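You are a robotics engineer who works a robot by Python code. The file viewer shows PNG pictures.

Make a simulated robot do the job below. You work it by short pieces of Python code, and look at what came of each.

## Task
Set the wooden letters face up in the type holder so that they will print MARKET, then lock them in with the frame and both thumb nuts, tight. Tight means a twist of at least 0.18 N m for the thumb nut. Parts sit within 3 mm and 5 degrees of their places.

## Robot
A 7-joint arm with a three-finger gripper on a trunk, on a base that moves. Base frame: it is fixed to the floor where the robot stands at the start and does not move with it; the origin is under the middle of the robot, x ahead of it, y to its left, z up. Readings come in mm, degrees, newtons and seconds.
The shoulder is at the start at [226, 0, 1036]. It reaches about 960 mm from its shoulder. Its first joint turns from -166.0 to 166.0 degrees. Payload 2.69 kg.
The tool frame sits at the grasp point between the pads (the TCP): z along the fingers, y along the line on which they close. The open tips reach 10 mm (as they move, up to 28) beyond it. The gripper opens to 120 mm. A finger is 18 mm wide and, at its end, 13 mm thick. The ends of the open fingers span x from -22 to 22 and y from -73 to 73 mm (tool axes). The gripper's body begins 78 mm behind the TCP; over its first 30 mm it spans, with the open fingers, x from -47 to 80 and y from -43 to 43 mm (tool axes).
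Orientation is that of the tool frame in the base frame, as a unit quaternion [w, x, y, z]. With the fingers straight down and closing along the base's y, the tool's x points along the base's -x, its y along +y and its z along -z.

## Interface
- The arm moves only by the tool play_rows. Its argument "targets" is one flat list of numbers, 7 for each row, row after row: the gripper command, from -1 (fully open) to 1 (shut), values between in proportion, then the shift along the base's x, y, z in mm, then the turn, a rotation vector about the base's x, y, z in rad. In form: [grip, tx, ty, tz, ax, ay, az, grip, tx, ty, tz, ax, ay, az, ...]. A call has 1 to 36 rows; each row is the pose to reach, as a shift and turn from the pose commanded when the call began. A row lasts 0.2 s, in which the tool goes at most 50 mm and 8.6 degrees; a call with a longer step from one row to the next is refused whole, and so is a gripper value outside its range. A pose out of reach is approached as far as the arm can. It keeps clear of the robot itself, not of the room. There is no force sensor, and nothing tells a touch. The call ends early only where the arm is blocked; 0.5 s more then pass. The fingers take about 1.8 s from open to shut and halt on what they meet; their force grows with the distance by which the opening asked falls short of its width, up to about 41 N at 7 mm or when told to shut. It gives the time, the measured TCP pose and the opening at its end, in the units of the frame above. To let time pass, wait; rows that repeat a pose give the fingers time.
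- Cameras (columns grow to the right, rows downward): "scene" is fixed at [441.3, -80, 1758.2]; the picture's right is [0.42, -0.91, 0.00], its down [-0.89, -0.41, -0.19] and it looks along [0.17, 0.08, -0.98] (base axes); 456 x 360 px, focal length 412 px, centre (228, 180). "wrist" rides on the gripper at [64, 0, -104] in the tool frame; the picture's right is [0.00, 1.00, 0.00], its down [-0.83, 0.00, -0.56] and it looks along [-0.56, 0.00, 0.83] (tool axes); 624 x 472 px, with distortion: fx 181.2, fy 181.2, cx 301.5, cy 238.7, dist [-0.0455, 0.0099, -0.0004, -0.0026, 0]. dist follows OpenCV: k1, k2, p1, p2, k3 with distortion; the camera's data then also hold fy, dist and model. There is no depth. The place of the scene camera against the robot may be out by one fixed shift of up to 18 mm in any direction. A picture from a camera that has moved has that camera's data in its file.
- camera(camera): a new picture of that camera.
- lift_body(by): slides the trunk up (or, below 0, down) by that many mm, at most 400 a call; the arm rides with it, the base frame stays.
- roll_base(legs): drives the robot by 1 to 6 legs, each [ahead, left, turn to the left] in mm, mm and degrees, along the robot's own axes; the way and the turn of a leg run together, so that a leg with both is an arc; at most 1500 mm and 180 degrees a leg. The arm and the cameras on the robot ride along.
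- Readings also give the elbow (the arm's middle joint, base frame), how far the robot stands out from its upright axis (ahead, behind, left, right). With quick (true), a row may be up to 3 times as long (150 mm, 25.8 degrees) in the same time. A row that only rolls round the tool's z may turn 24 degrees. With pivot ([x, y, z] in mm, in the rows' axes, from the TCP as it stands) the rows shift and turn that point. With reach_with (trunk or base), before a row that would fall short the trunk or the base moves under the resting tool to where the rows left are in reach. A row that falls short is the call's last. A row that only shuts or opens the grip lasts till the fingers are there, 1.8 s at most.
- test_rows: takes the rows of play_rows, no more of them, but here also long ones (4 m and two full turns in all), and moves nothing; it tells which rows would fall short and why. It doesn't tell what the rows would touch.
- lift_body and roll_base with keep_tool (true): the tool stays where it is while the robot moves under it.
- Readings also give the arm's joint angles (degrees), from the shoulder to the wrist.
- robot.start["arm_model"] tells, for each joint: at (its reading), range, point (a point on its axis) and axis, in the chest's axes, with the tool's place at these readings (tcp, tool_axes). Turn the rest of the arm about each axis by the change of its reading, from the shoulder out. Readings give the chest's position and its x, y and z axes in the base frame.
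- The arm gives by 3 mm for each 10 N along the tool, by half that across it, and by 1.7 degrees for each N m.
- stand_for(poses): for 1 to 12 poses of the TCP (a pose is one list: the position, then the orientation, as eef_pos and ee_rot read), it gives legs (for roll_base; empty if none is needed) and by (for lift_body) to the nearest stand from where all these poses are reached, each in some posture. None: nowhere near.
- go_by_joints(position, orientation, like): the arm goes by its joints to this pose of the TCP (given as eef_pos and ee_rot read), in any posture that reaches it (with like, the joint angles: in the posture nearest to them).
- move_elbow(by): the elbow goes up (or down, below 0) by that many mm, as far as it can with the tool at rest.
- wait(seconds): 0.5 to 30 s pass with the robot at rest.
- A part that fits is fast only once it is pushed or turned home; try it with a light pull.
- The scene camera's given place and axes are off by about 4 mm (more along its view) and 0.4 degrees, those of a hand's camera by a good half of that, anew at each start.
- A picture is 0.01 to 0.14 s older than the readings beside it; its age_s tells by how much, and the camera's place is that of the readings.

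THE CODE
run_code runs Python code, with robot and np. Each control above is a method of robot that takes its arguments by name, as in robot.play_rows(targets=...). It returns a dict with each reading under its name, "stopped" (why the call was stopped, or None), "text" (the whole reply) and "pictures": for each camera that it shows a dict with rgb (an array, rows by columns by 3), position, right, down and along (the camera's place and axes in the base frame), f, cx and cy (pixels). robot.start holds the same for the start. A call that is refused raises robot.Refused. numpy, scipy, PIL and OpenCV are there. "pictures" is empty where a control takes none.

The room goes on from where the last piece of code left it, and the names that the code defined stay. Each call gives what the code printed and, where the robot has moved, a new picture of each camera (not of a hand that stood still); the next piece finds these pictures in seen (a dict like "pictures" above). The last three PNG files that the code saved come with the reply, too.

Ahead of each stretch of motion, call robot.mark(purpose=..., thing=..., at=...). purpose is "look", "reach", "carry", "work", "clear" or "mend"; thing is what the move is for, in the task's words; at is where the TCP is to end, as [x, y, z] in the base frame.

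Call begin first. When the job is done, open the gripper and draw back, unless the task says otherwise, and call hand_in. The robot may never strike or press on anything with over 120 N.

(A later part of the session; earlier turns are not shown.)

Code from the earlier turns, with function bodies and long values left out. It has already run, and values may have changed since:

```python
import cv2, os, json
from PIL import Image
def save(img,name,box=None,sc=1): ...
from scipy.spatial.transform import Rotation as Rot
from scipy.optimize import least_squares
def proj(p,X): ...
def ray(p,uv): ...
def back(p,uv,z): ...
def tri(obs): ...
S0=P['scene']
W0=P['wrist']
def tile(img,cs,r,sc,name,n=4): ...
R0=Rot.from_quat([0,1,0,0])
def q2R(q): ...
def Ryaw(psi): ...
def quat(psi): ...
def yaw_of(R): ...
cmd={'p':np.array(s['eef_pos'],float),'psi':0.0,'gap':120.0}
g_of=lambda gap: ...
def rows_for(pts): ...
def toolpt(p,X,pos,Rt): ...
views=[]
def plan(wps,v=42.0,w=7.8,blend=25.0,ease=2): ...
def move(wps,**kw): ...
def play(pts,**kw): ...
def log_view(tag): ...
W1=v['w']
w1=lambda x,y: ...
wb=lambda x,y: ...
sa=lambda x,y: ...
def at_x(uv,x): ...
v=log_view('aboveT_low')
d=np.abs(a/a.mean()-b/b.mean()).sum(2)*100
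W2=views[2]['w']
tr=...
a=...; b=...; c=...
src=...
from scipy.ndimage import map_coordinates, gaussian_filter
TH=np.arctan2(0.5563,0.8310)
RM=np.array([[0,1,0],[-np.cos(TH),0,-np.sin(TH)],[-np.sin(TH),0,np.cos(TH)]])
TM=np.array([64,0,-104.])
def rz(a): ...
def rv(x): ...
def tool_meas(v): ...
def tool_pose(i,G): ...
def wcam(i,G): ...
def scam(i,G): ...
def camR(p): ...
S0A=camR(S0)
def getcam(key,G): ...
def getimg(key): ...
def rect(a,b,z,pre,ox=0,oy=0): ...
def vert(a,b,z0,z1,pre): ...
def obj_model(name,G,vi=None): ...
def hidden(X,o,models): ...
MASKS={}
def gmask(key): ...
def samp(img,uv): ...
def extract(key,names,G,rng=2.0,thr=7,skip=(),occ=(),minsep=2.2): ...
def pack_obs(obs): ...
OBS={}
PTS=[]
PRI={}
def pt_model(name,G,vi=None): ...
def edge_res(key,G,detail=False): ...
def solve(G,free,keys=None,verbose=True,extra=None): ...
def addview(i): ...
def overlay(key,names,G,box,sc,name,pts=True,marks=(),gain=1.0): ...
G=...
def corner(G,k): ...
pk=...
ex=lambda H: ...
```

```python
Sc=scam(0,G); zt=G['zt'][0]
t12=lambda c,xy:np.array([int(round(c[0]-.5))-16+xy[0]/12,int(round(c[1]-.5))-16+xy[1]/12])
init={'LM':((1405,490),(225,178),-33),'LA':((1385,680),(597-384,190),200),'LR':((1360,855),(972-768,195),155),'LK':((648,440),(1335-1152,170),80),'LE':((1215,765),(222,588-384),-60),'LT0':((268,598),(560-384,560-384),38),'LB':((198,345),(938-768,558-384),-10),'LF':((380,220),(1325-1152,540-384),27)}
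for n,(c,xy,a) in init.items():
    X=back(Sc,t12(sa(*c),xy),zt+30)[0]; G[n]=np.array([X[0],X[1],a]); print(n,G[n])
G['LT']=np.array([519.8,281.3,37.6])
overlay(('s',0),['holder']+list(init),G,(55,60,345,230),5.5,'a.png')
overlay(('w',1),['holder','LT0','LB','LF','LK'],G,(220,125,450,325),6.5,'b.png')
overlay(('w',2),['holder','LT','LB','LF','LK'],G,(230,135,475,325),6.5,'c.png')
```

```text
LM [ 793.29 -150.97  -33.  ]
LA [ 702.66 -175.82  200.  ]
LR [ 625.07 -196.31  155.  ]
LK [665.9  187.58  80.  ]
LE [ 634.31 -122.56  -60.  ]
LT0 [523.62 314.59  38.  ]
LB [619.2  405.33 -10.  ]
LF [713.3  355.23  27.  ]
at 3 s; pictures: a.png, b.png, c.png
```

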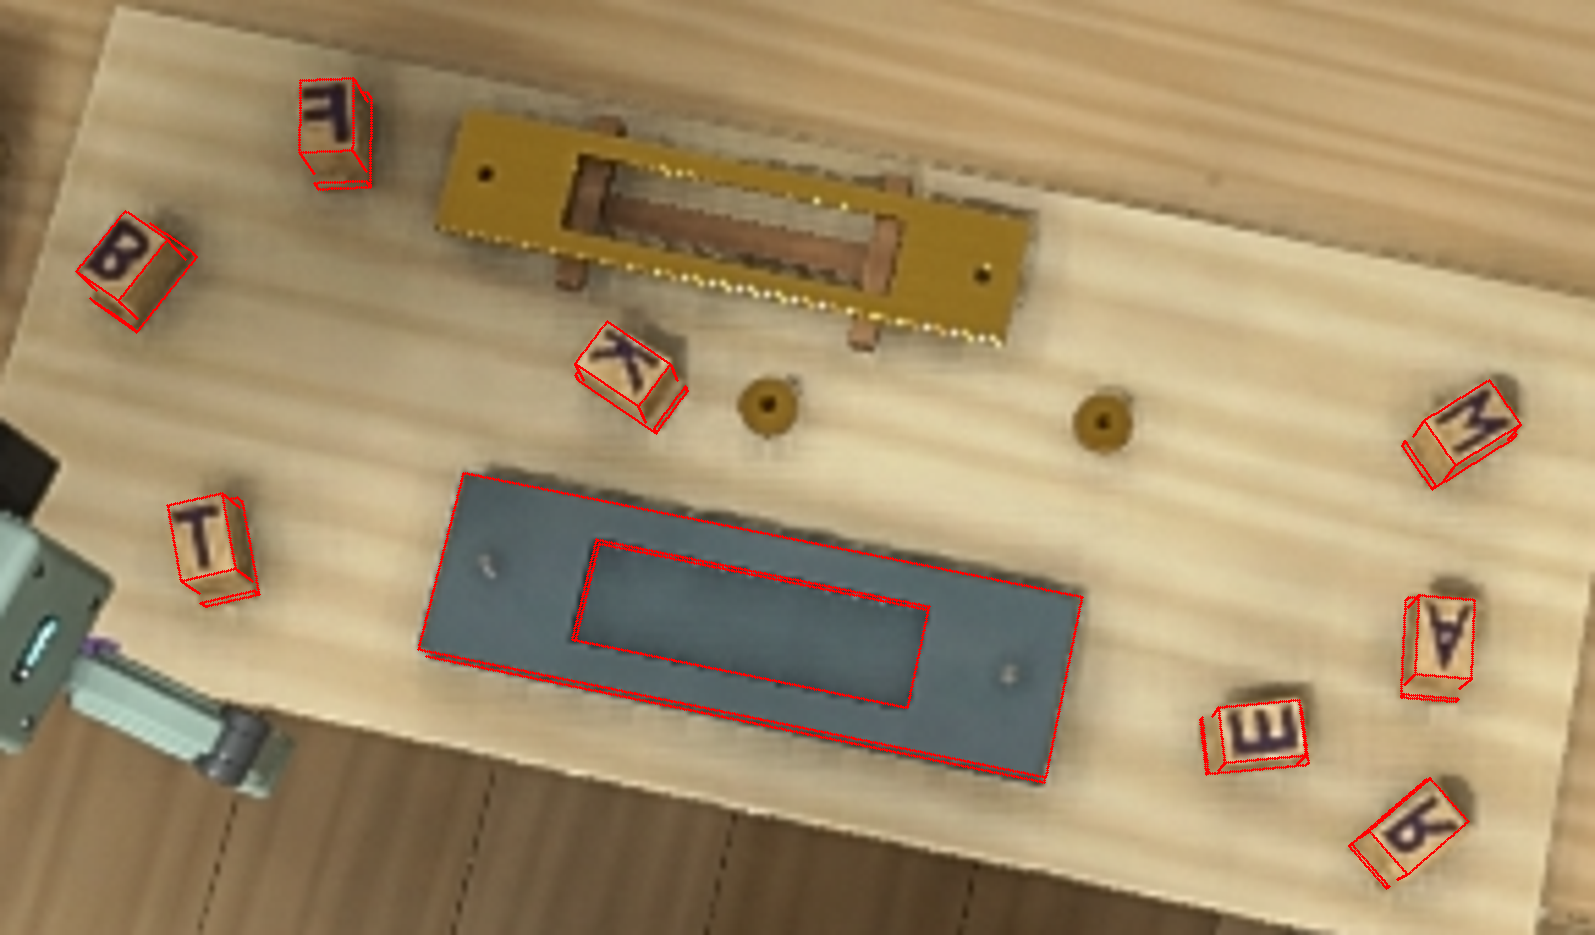

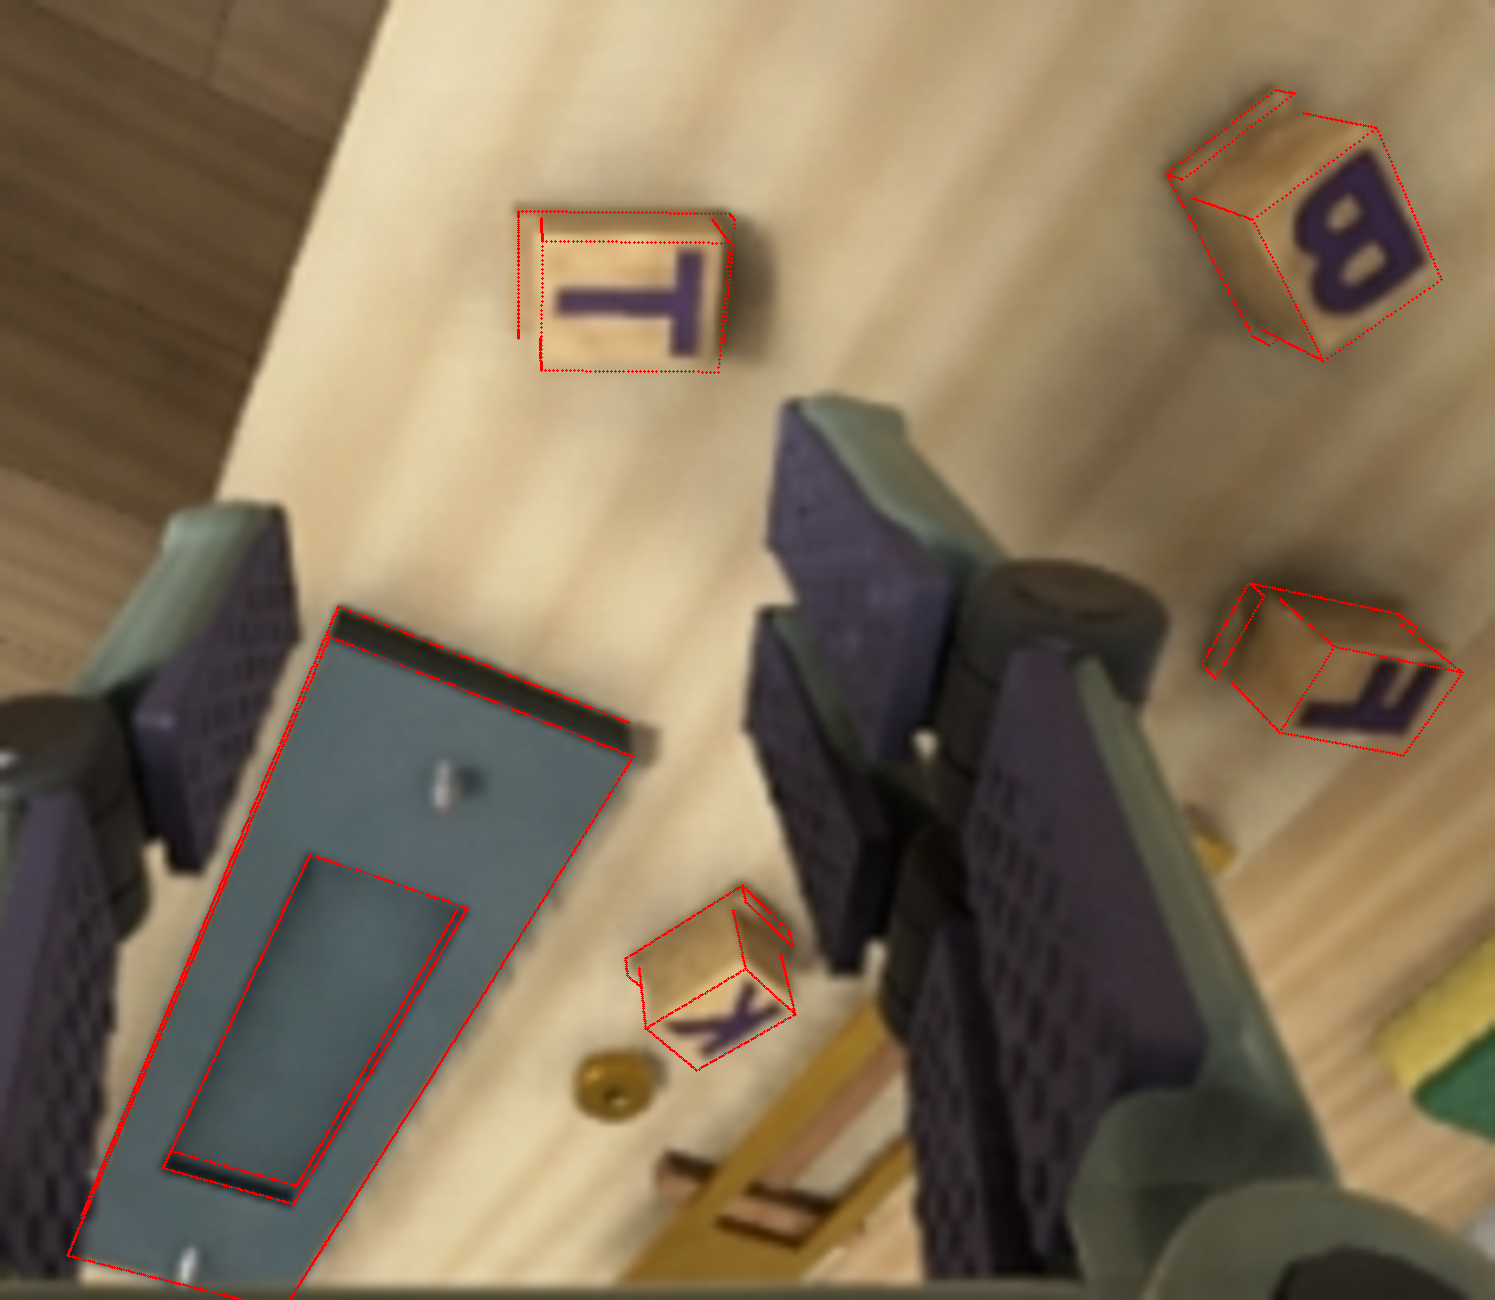

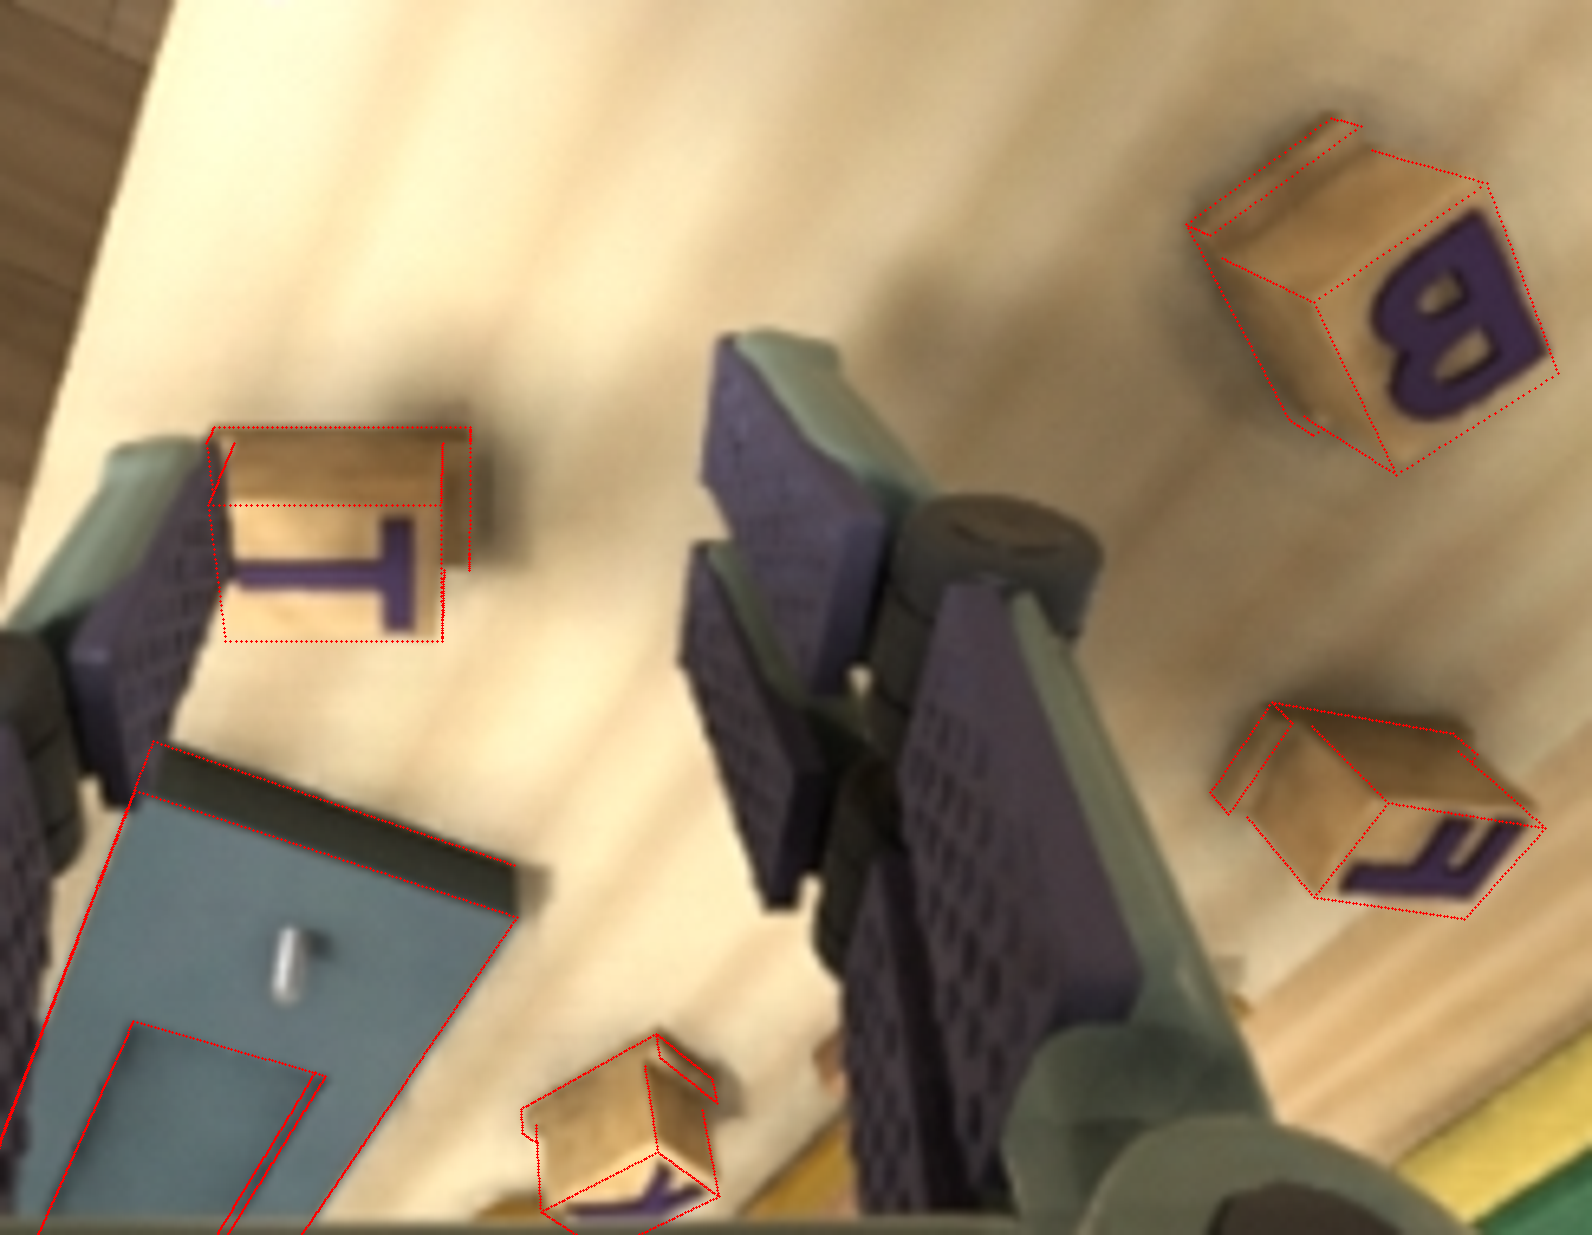

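```python
src=src.replace("    for c,gg,n_ in zip(cand,g,nr):\n","    for c,gg,n_,pp in zip(cand,g,nr,pr):\n")
src=src.replace("        if len(pk)==0: continue\n","""        if c[0][0]=='L':
            pu=(pp[:,2]>0.93*pp[:,1])&(pp[:,0]>1.12*pp[:,1])
            pk=np.array([k for k in pk if not pu[max(0,k+4-13):k+4+14].any()],int)
        if len(pk)==0: continue
""")
src=src.replace("OBS={}; PTS=[]; PRI={}","").replace("MASKS={}","")
exec(src)
USE={('s',0):['holder','LT0','LB','LF','LK','LM','LA','LR','LE'],('s',2):['LT'],('w',0):['holder','LT0','LF','LK','LR'],('w',1):['holder','LT0','LB','LF','LK'],('w',2):['holder','LT','LB','LF','LK']}
SKIP={}
def reextract(keys,rng):
    for k in keys: OBS[k]=pack_obs(extract(k,USE[k],G,rng=rng,skip=SKIP.get(k,()),thr=5,minsep=1.8))
Ls=['LT0','LT','LB','LF','LK','LM','LA','LR','LE']
for n in Ls: PRI[n]=(G[n].copy(),np.array([3,3,4.]))
import time; t0=time.time()
for rng in (1.8,1.2,1.0):
    reextract(USE,rng); c=solve(G,['mount','scene','zt','holder','hdim','ldim','v0','v1','v2']+Ls,verbose=(rng==1.0)); print(c,time.time()-t0)
overlay(('w',2),['holder','LT','LB','LF','LK'],G,(230,135,475,325),6.5,'c.png')
for k in OBS: print(k,edge_res(k,G,True))
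```

```text
200.45303473897985 17.920422315597534
114.09069686240369 27.602877140045166
mount [-0.67 -0.41  0.11 -0.09  0.24  0.02] +- [0.92 0.9  1.48 0.1  0.11 0.14]
scene [ 5.72  6.49  4.93  0.32 -0.01 -0.07] +- [3.75 3.4  2.78 0.19 0.22 0.14]
zt [809.25] +- [1.8]
holder [589.09  91.24  12.77] +- [0.75 0.78 0.18]
hdim [ 79.65 269.86  17.37  46.9  146.3    5.43] +- [0.4  0.84 0.31 0.57 0.7  0.54]
ldim [33.45 23.68 28.86 43.62  5.89] +- [0.2  0.15 0.24 0.39 0.36]
v0 [ 0.17  0.09 -0.1  -0.    0.03 -0.02] +- [0.52 0.53 0.53 0.08 0.09 0.08]
v1 [-0.23  0.33  0.44  0.05 -0.04  0.02] +- [0.42 0.42 0.43 0.08 0.09 0.07]
v2 [ 0.06 -0.38 -0.36 -0.03  0.03 -0.  ] +- [0.43 0.43 0.46 0.08 0.08 0.07]
LT0 [522.31 314.21  38.34] +- [0.79 0.79 0.72]
LT [520.5  280.35  37.85] +- [0.77 0.78 0.77]
LB [619.26 406.07  -6.24] +- [0.89 0.95 0.62]
LF [712.62 355.5   31.97] +- [0.95 0.9  0.45]
LK [666.28 188.3   82.73] +- [0.75 0.74 0.62]
LM [ 792.62 -152.03  -33.46] +- [1.31 1.32 2.39]
LA [ 703.44 -175.67  197.94] +- [1.21 1.28 1.75]
LR [ 624.13 -197.83  150.62] +- [1.17 1.3  1.11]
LE [ 635.41 -122.26  -58.56] +- [1.08 1.18 2.01]
99.45526935228555 34.49286508560181
('s', 0) {'holder:t_far': (80, -0.43, 0.33, 17), 'holder:t_right': (22, -0.02, 0.12, 35), 'holder:t_left': (22, 0.16, 0.05, 62), 'holder:p_right': (12, -0.01, 0.12, 23), 'holder:p_near': (42, 0.11, 0.15, 24), 'LT0:t_far': (3, -0.73, 0.73, 73), 'LT0:t_right': (7, -0.18, 0.09, 59), 'LT0:t_near': (5, -0.05, 0.07, 43), 'LT0:t_left': (8, -0.2, 0.43, 7), 'LT0:b_right': (8, 0.03, 0.17, 42), 'LT0:v_NR': (1, 0.19, 0.0, 44), 'LT0:v_NL': (2, -0.27, 0.15, 28), 'LB:t_far': (1, -1.2, 0.0, 76), 'LB:t_right': (8, -0.08, 0.04, 44), 'LB:t_near': (1, 1.05, 0.0, 44), 'LB:t_left': (7, 1.28, 0.64, 9), 'LB:b_right': (8, -0.01, 0.09, 29), 'LB:s_far': (1, 0.12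, 0.0, 13), 'LB:v_NR': (2, -0.19, 0.01, 22), 'LF:t_far': (4, 0.18, 0.92, 37), 'LF:t_right': (6, 0.13, 0.22, 37), 'LF:t_near': (5, -0.18, 0.08, 18), 'LF:t_left': (6, -0.5, 0.2, 29), 'LF:b_right': (6, -0.39, 0.15, 8), 'LF:v_NL': (2, -0.26, 0.21, 6), 'LK:t_far': (5, 0.13, 0.04, 27), 'LK:t_right': (8, 0.3, 0.02, 62), 'LK:t_near': (5, 0.03, 0.06, 57), 'LK:t_left': (6, 0.32, 0.07, 30), 'LK:b_left': (7, 0.25, 0.08, 19), 'LK:v_NR': (1, -0.28, 0.0, 11), 'LM:t_far': (5, 0.21, 0.06, 54), 'LM:t_near': (5, 0.2, 0.1, 25), 'LM:t_left': (8, -0.01, 0.63, 71), 'LM:v_NL': (2, 0.41, 0.91, 9), 'LA:t_far': (5, 0.09, 0.22, 28), 'LA:t_right': (8, -0.04, 0.22, 43), 'LA:t_near': (5, 0.05, 0.31, 65), 'LA:t_left': (8, -0.17, 0.1, 22), 'LA:b_right': (10, -0.12, 0.22, 34), 'LR:t_far': (6, -0.1, 0.22, 18), 'LR:t_near': (6, 0.11, 0.04, 77), 'LR:t_left': (8, -0.01, 0.17, 16), 'LR:b_right': (1, 0.46, 0.0, 17), 'LE:t_near': (5, -0.04, 0.1, 44), 'LE:t_left': (8, 0.03, 0.15, 81), 'LE:b_right': (1, 0.06, 0.0, 17)}
('s', 2) {'LT:t_far': (4, -0.74, 0.25, 5), 'LT:t_right': (4, -0.3, 0.87, 48), 'LT:t_near': (4, -0.38, 0.5, 6), 'LT:t_left': (6, -0.64, 0.43, 10), 'LT:b_right': (8, 0.33, 0.28, 17), 'LT:v_NL': (1, -0.66, 0.0, 5)}
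('w', 0) {'holder:t_far': (58, 0.11, 0.08, 41), 'holder:t_near': (57, 0.14, 0.1, 19), 'holder:b_near': (59, -0.11, 0.08, 45), 'holder:p_near': (37, -0.08, 0.11, 11), 'holder:p_left': (10, 0.19, 0.09, 10), 'LT0:t_far': (3, -0.75, 0.07, 45), 'LT0:t_right': (8, -0.08, 0.37, 18), 'LT0:t_near': (6, 0.12, 0.04, 19), 'LT0:v_NR': (2, -0.63, 0.12, 16), 'LF:t_far': (3, 0.03, 0.07, 41), 'LF:t_right': (3, -0.62, 0.05, 39), 'LF:t_near': (4, -0.08, 0.24, 10), 'LF:v_NR': (2, -0.72, 0.05, 8), 'LK:t_far': (2, 0.09, 0.02, 22), 'LK:t_right': (3, 0.21, 0.05, 39), 'LK:t_left': (8, -0.08, 0.06, 22), 'LK:b_left': (8, -0.11, 0.17, 24), 'LK:s_far': (1, 0.08, 0.0, 8), 'LK:s_near': (2, 0.03, 0.05, 29), 'LR:t_far': (6, 0.21, 0.11, 10), 'LR:t_right': (4, 0.03, 0.02, 32), 'LR:t_near': (5, -0.03, 0.38, 40), 'LR:t_left': (5, 0.65, 0.28, 11), 'LR:b_right': (5, 0.07, 0.11, 24), 'LR:v_FL': (5, -0.03, 0.13, 16), 'LR:v_FR': (5, 0.02, 0.24, 28), 'LR:v_NR': (2, -0.29, 0.0, 25)}
('w', 1) {'holder:t_far': (61, 0.02, 0.11, 27), 'holder:t_left': (34, 0.03, 0.07, 30), 'holder:b_near': (1, -0.03, 0.0, 65), 'holder:b_left': (33, -0.17, 0.06, 60), 'holder:p_right': (14, 0.03, 0.05, 41), 'holder:p_near': (34, 0.09, 0.07, 17), 'holder:p_left': (16, -0.04, 0.06, 9), 'holder:f_right': (13, 0.01, 0.04, 31), 'LT0:t_far': (2, 0.54, 0.03, 26), 'LT0:t_right': (16, -0.28, 0.38, 9), 'LT0:t_near': (9, 0.21, 0.06, 18), 'LT0:t_left': (18, -0.0, 0.03, 39), 'LT0:b_left': (17, -0.11, 0.16, 28), 'LT0:s_far': (1, 0.28, 0.0, 12), 'LT0:s_near': (12, -0.27, 0.44, 10), 'LT0:v_FL': (1, 0.16, 0.0, 14), 'LT0:v_NL': (1, 0.84, 0.0, 16), 'LB:t_far': (11, 0.81, 0.6, 8), 'LB:t_right': (13, 0.0, 0.07, 16), 'LB:t_near': (15, 0.28, 0.53, 12), 'LB:t_left': (4, -0.53, 1.07, 15), 'LB:b_right': (15, 0.19, 0.79, 8), 'LB:b_near': (13, 0.02, 0.11, 15), 'LB:s_near':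 (16, 0.01, 0.12, 15), 'LB:v_FR': (1, -0.07, 0.0, 5), 'LB:v_NR': (5, -0.17, 0.16, 8), 'LB:v_NL': (7, -0.12, 0.21, 5), 'LF:t_far': (2, -0.04, 0.11, 22), 'LF:t_right': (5, 1.2, 0.73, 9), 'LF:t_near': (2, 0.81, 0.58, 5), 'LF:t_left': (11, -0.1, 0.15, 18), 'LF:b_near': (7, 0.8, 0.74, 13), 'LF:b_left': (10, -0.09, 0.12, 9), 'LF:s_near': (11, 0.39, 0.73, 9), 'LF:v_FL': (3, 0.03, 0.05, 13), 'LF:v_NR': (7, 0.14, 0.09, 11), 'LF:v_NL': (7, 0.29, 0.11, 18), 'LK:t_far': (5, -0.13, 0.01, 52), 'LK:t_right': (3, 0.07, 0.12, 47), 'LK:t_near': (5, -0.68, 0.27, 46), 'LK:t_left': (10, 0.11, 0.08, 23), 'LK:b_left': (13, -0.06, 0.07, 28), 'LK:s_near': (1, -0.25, 0.0, 26), 'LK:v_FL': (6, -0.07, 0.31, 30), 'LK:v_FR': (4, -0.55, 0.15, 7), 'LK:v_NL': (3, 0.1, 0.46, 25)}
('w', 2) {'holder:t_far': (27, 0.01, 0.08, 46), 'holder:t_left': (40, 0.04, 0.08, 32), 'holder:b_left': (38, -0.05, 0.08, 73), 'holder:p_near': (18, -0.11, 0.09, 23), 'holder:p_left': (20, -0.03, 0.13, 10), 'LT:t_far': (5, 0.0, 0.06, 22), 'LT:t_right': (12, -0.17, 0.4, 6), 'LT:t_left': (17, -0.56, 0.39, 20), 'LT:b_left': (24, 0.13, 0.08, 44), 'LT:s_far': (12, -0.0, 0.51, 7), 'LT:v_FL': (4, -0.02, 0.05, 16), 'LB:t_far': (3, 0.51, 0.54, 10), 'LB:t_right': (14, 0.16, 0.46, 8), 'LB:t_near': (21, -1.19, 0.71, 9), 'LB:t_left': (9, 0.24, 0.18, 14), 'LB:b_right': (12, 0.58, 0.86, 7), 'LB:b_near': (18, 0.03, 0.28, 12), 'LB:s_near': (18, 0.26, 0.5, 11), 'LB:v_NR': (10, -0.07, 0.35, 11), 'LB:v_NL': (5, 0.17, 0.12, 10), 'LF:t_far': (2, 0.06, 0.0, 34), 'LF:t_right': (3, 0.13, 0.12, 44), 'LF:t_near': (10, 0.2, 0.18, 11), 'LF:t_left': (15, -0.02, 0.17, 28), 'LF:b_near': (10, 0.73, 0.15, 15), 'LF:b_left': (19, -0.11, 0.2, 10), 'LF:s_near': (10, 0.0, 0.14, 11), 'LF:v_FL': (7, -0.03, 0.09, 31), 'LF:v_NR': (11, 0.22, 0.1, 19), 'LF:v_NL': (11, -0.15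, 0.11, 19), 'LF:u_FL': (1, 0.16, 0.0, 23), 'LK:t_far': (6, -0.07, 0.01, 61), 'LK:t_left': (10, 0.11, 0.11, 25), 'LK:b_far': (6, -0.14, 0.08, 58), 'LK:b_left': (15, 0.05, 0.09, 37), 'LK:s_far': (6, -0.06, 0.08, 23), 'LK:v_FL': (9, 0.03, 0.25, 37), 'LK:v_FR': (8, -0.03, 0.16, 27), 'LK:v_NL': (5, 0.26, 0.06, 26)}
at 3 s; pictures: c.png
```

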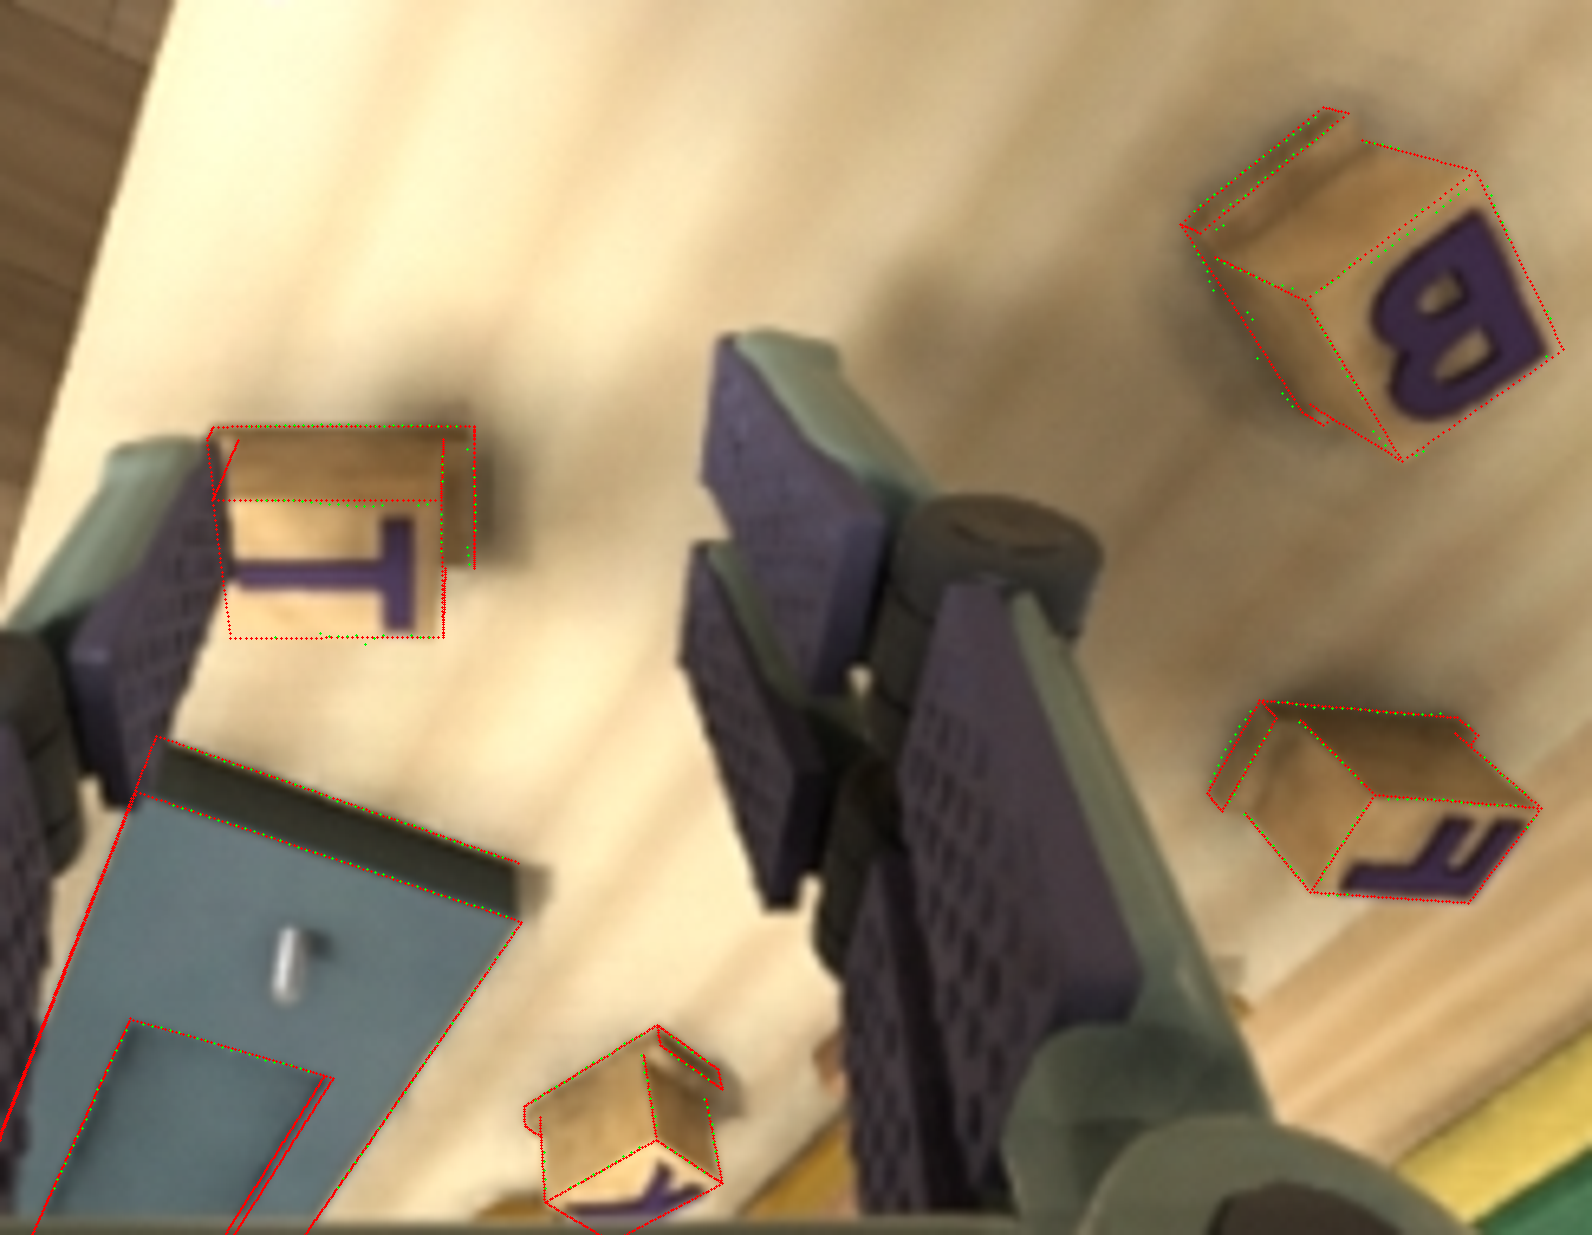

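```python
for i in range(3): print(tool_pose(i,G)[0]-views[i]['cmd']['p'])
robot.mark(purpose='reach',thing='letter T',at=[520.5,280.5,853])
r=move([((520.5,281,888),-52.2,56),((520.5,281,854),-52.2,56)],v=25,blend=12)
v=log_view('atT'); i=len(views)-1; addview(i)
overlay(('w',i),['holder','LT','LB','LF','LK'],G,(220,160,400,325),8,'a.png')
```

```text
[-0.05  0.01  0.23]
[-0.09 -0.29  0.55]
[-0.12 -2.32 -3.1 ]
3 atT t 4.7 pos [521.3 280.5 854.7] err [ 0.8 -0.5  0.7] rot err [-0.05  0.15 -0.26] gap 55.9 j [-104.9, 95.8, 84.7, 122.0, -97.8, -91.5, 34.9] cam in tool [  63.55   -1.46 -103.04]
at 5 s; pictures: scene, wrist, a.png
```

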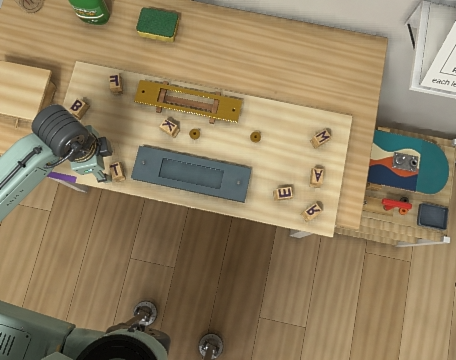

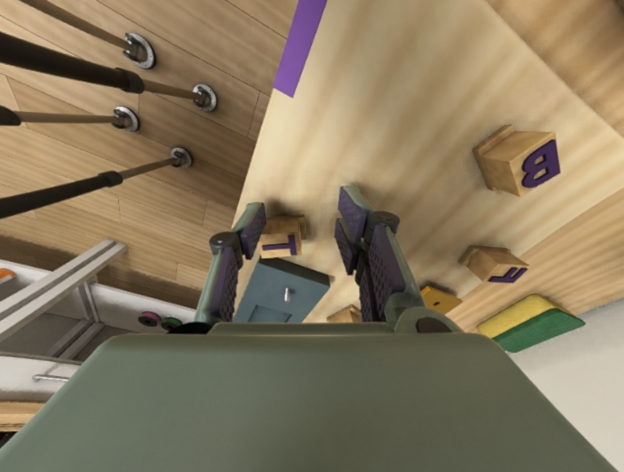

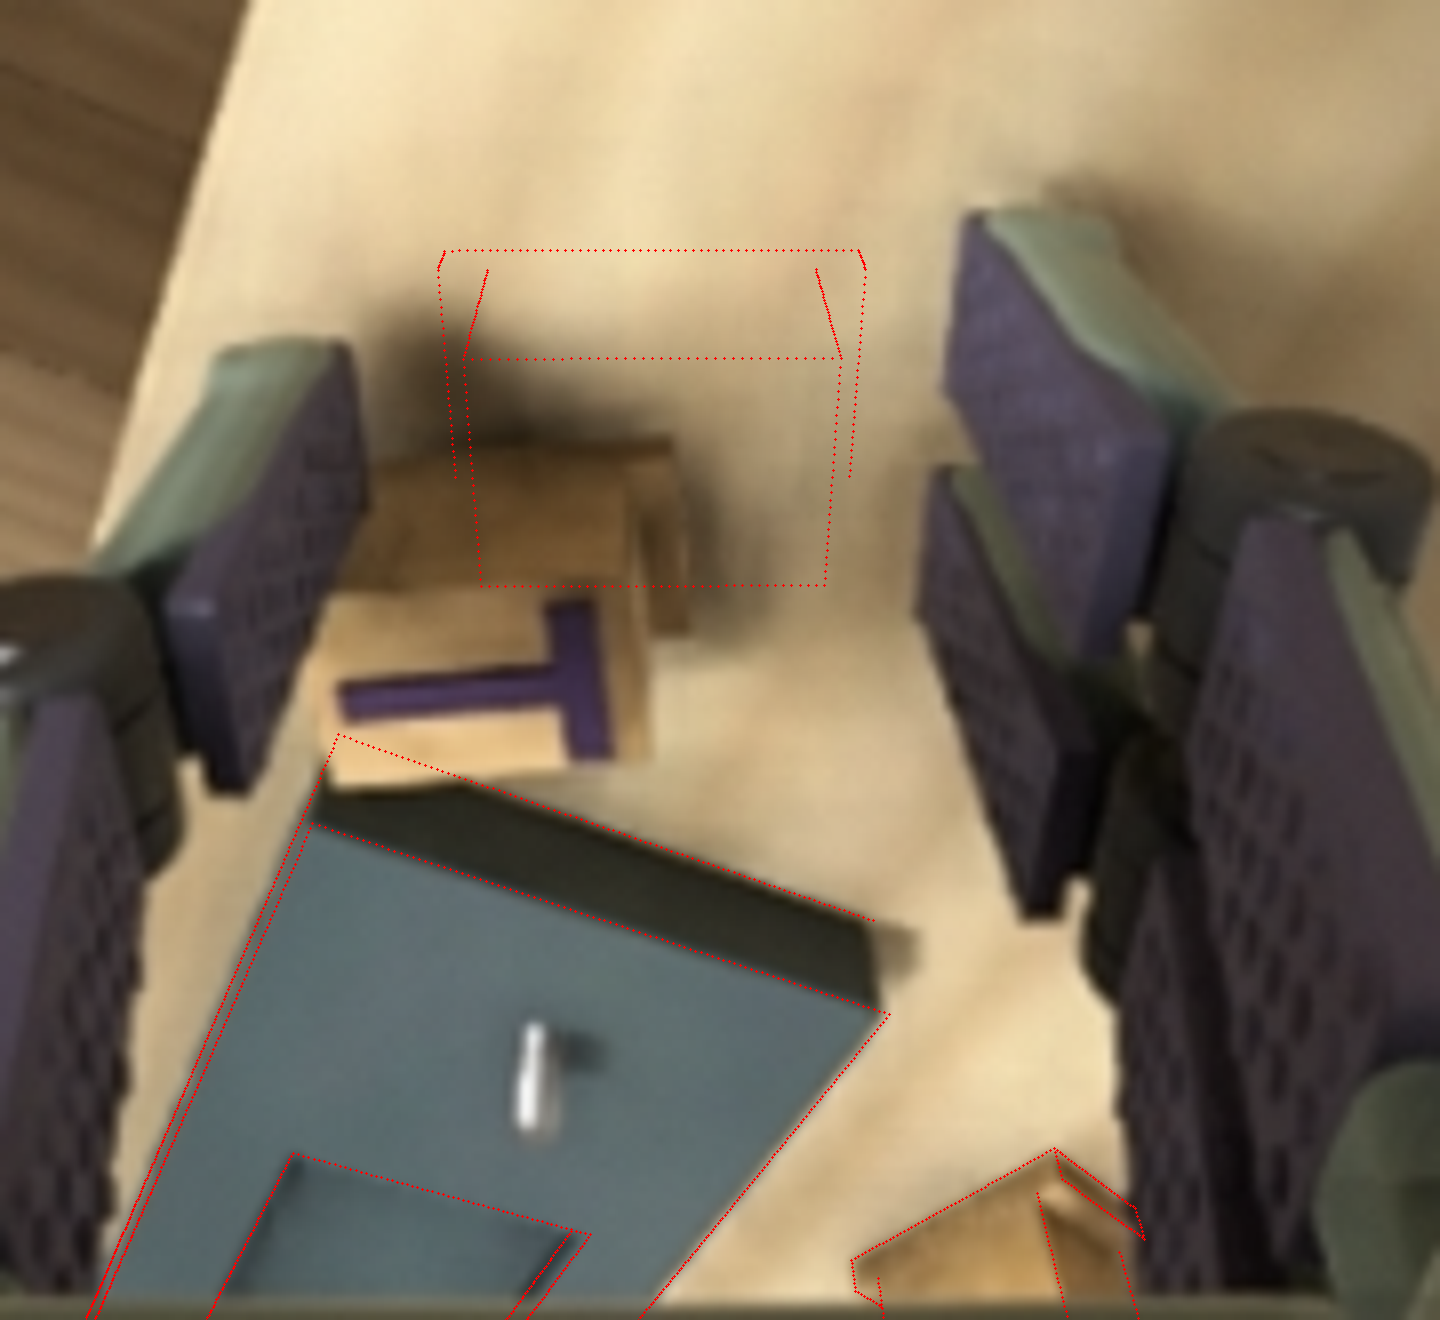

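```python
ims=[]
for k in (1,2,3):
    overlay(('s',k),['holder','LT'],G,(75,135,145,195),8,'t.png',pts=False); ims.append(np.array(Image.open('t.png')))
Image.fromarray(np.concatenate(ims,1)).save('a.png')
w=robot.camera(camera='wrist')['pictures']['wrist']; sc=robot.camera(camera='scene')['pictures']['scene']
print(w['position'],views[3]['w']['position'],w['age_s'],[ (v['w']['age_s'],v['s']['age_s']) for v in views])
save(np.concatenate([views[3]['w']['rgb'][190:280,235:345],w['rgb'][190:280,235:345]],1),'b.png',None,7)
w3=lambda x,y:np.array([220+x/8,160+y/8])
print(back(wcam(3,G),[w3(*a) for a in [(327,598),(637,580),(652,762),(330,790)]],838.2))
```

```text
[481.7 330.1 957.8] [481.7 330.1 957.8] 0.035 [(0.035, 0.047), (0.03, 0.042), (0.024, 0.029), (0.035, 0.046)]
[[503.3  250.45 838.2 ]
 [526.06 270.65 838.2 ]
 [541.02 253.69 838.2 ]
 [516.06 229.51 838.2 ]]
at 5 s; pictures: t.png, a.png, b.png
```

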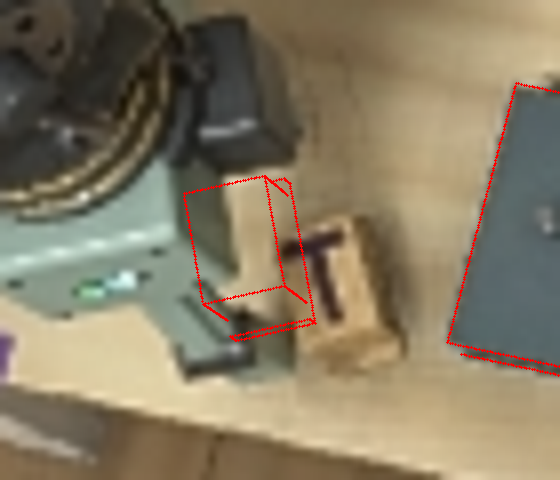

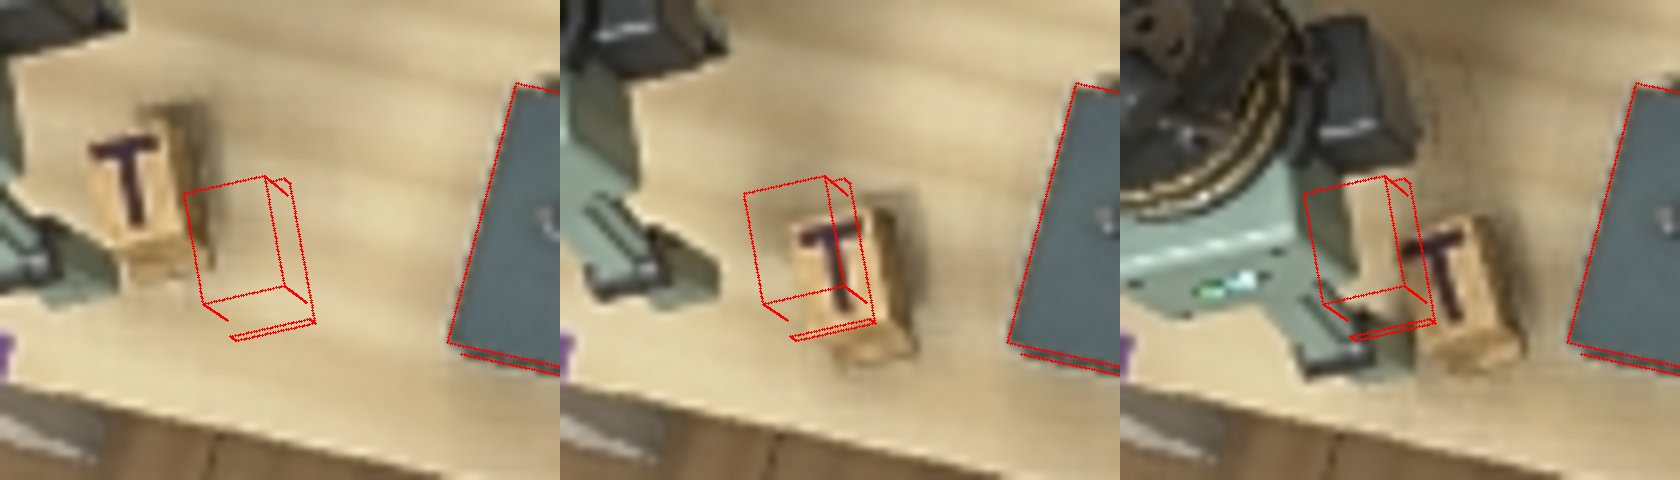

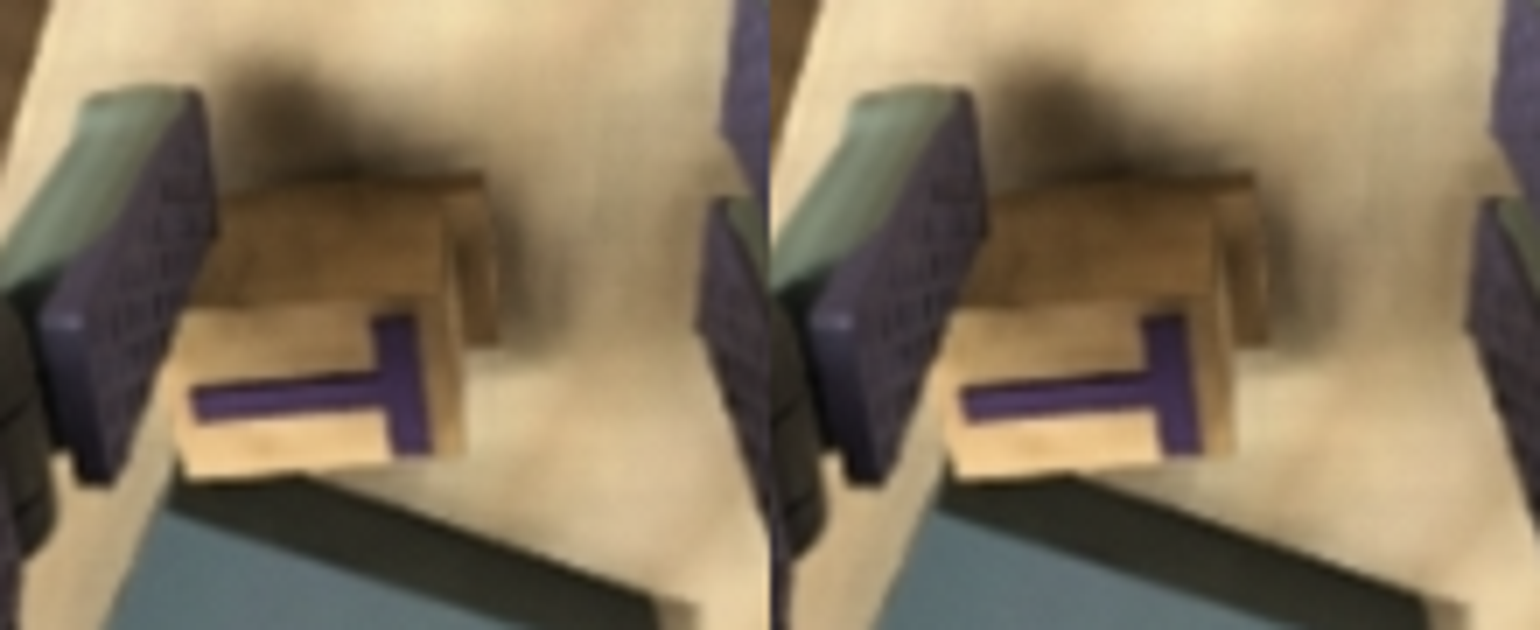

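```python
USE.pop(('s',2)); OBS.pop(('s',2)); USE[('w',2)].remove('LT'); OBS[('w',2)].pop('LT')
G['LT']=np.array([521.3,250.3,43.5]); PRI['LT']=(G['LT'].copy(),np.array([3,3,4.]))
USE[('w',3)]=['holder','LT','LB','LF','LK']
for rng in (1.8,1.2):
    reextract([('w',3)],rng); solve(G,['v3','LT'],keys=[('w',3)])
overlay(('w',3),['holder','LT','LB','LF','LK'],G,(220,160,400,325),8,'a.png')
def foot_polys(p,psi,gap):
    R=Ryaw(psi).as_matrix(); out=[]
    for x0,x1,y0,y1 in [(-9,9,-gap/2-14,-gap/2),(-22,22,gap/2,gap/2+14)]:
        out.append((np.array([[x0,y0,0],[x1,y0,0],[x1,y1,0],[x0,y1,0]])@R.T+p)[:,:2])
    return out
def rect_poly(c,a,lx,ly): return (np.array([[lx,ly,0],[lx,-ly,0],[-lx,-ly,0],[-lx,ly,0]])/2@rz(a).T)[:,:2]+np.array(c)[:2]
def pdist(A,B):
    d=[]
    for U,V in ((A,B),(B,A)):
        for i in range(len(U)):
            for t in np.linspace(0,1,12): d.append(-cv2.pointPolygonTest(V.astype(np.float32),tuple(map(float,U[i]*(1-t)+U[(i+1)%len(U)]*t)),True))
    return min(d)
T=G['LT']; Rt=Ryaw(cmd['psi']).as_matrix(); print(Rt.T@(np.r_[T[:2],854]-cmd['p']))
wps=[(cmd['p']+Rt@[0,-17,0],T[2]-90-2,56),((T[0],T[1],854),T[2]-90,56)]
pl=plan(wps,v=16,blend=6,ease=1)
for p,psi,g in pl: print(p,round(psi,1),[round(pdist(f,rect_poly(T,T[2],33.5,23.7)),1) for f in foot_polys(p,psi,g)],[round(pdist(f,rect_poly(G['holder'],G['holder'][2],80,270)),1) for f in foot_polys(p,psi,g)])
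```

```text
v3 [ 0.52 -0.1  -0.46 -0.01  0.02 -0.04] +- [0.1  0.17 0.13 0.06 0.06 0.05]
LT [521.01 250.62  43.87] +- [0.19 0.22 0.67]
v3 [ 0.54 -0.1  -0.47 -0.01  0.01 -0.04] +- [0.1  0.17 0.13 0.06 0.06 0.05]
LT [520.99 250.55  43.63] +- [0.19 0.23 0.69]
[-24.36 -18.27   0.  ]
[515.33 276.99 854.  ] -50.7 [4.3, 23.6] [42.8, 55.3]
[509.85 266.71 854.  ] -48.0 [8.4, 13.7] [37.1, 48.1]
[517.26 255.92 854.  ] -46.9 [10.2, 12.1] [23.7, 36.6]
[520.99 250.55 854.  ] -46.4 [11.2, 11.2] [17.0, 30.9]
at 5 s; pictures: a.png
```

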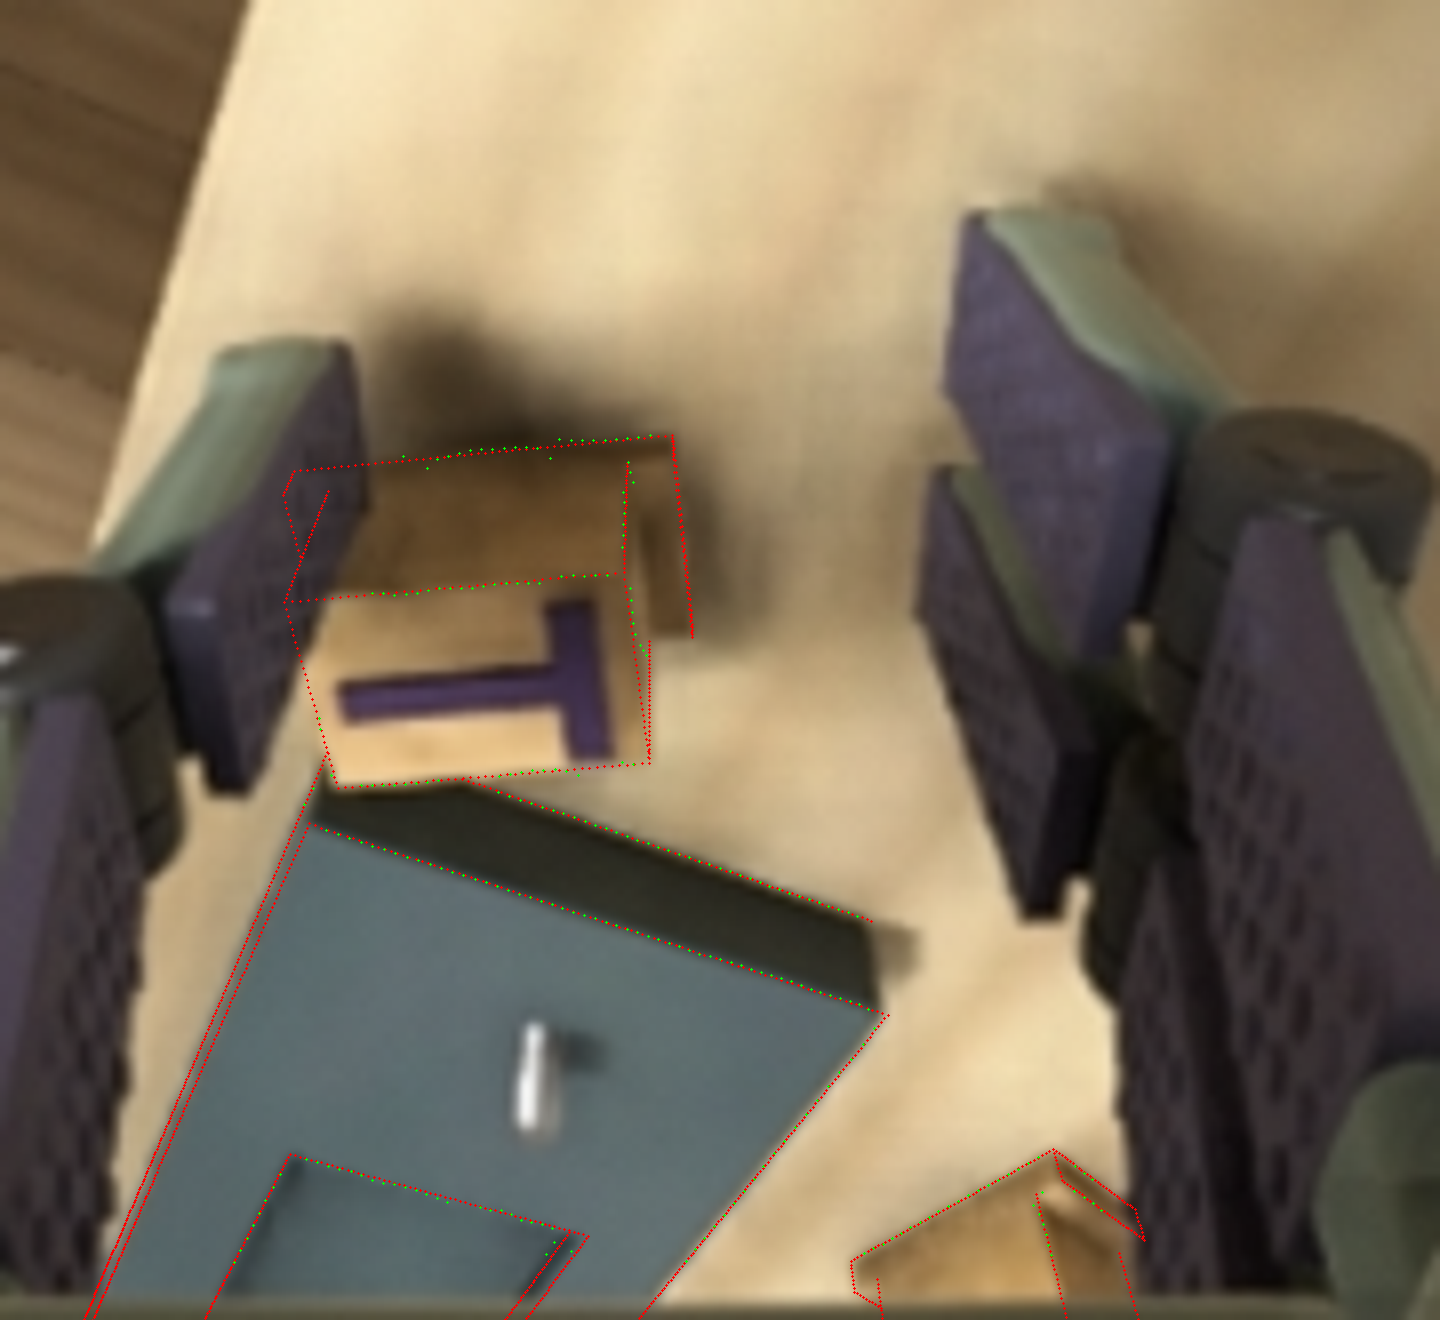

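```python
robot.mark(purpose='reach',thing='letter T',at=[521,250.5,852.5])
wps[-1]=((T[0]-0.5,T[1],852.5),T[2]-90,56)
r=move(wps,v=16,blend=6,ease=1)
v=log_view('atT2'); i=len(views)-1; addview(i)
overlay(('w',i),['holder','LT','LB','LF','LK'],G,(220,160,400,325),8,'a.png')
```

```text
4 atT2 t 6.0 pos [521.9 251.7 854.8] err [1.41 1.15 2.3 ] rot err [ 0.26  0.02 -0.04] gap 55.9 j [-103.8, 96.6, 84.7, 125.9, -98.2, -90.5, 23.8] cam in tool [  62.45   -0.38 -105.19]
at 6 s; pictures: scene, wrist, a.png
```

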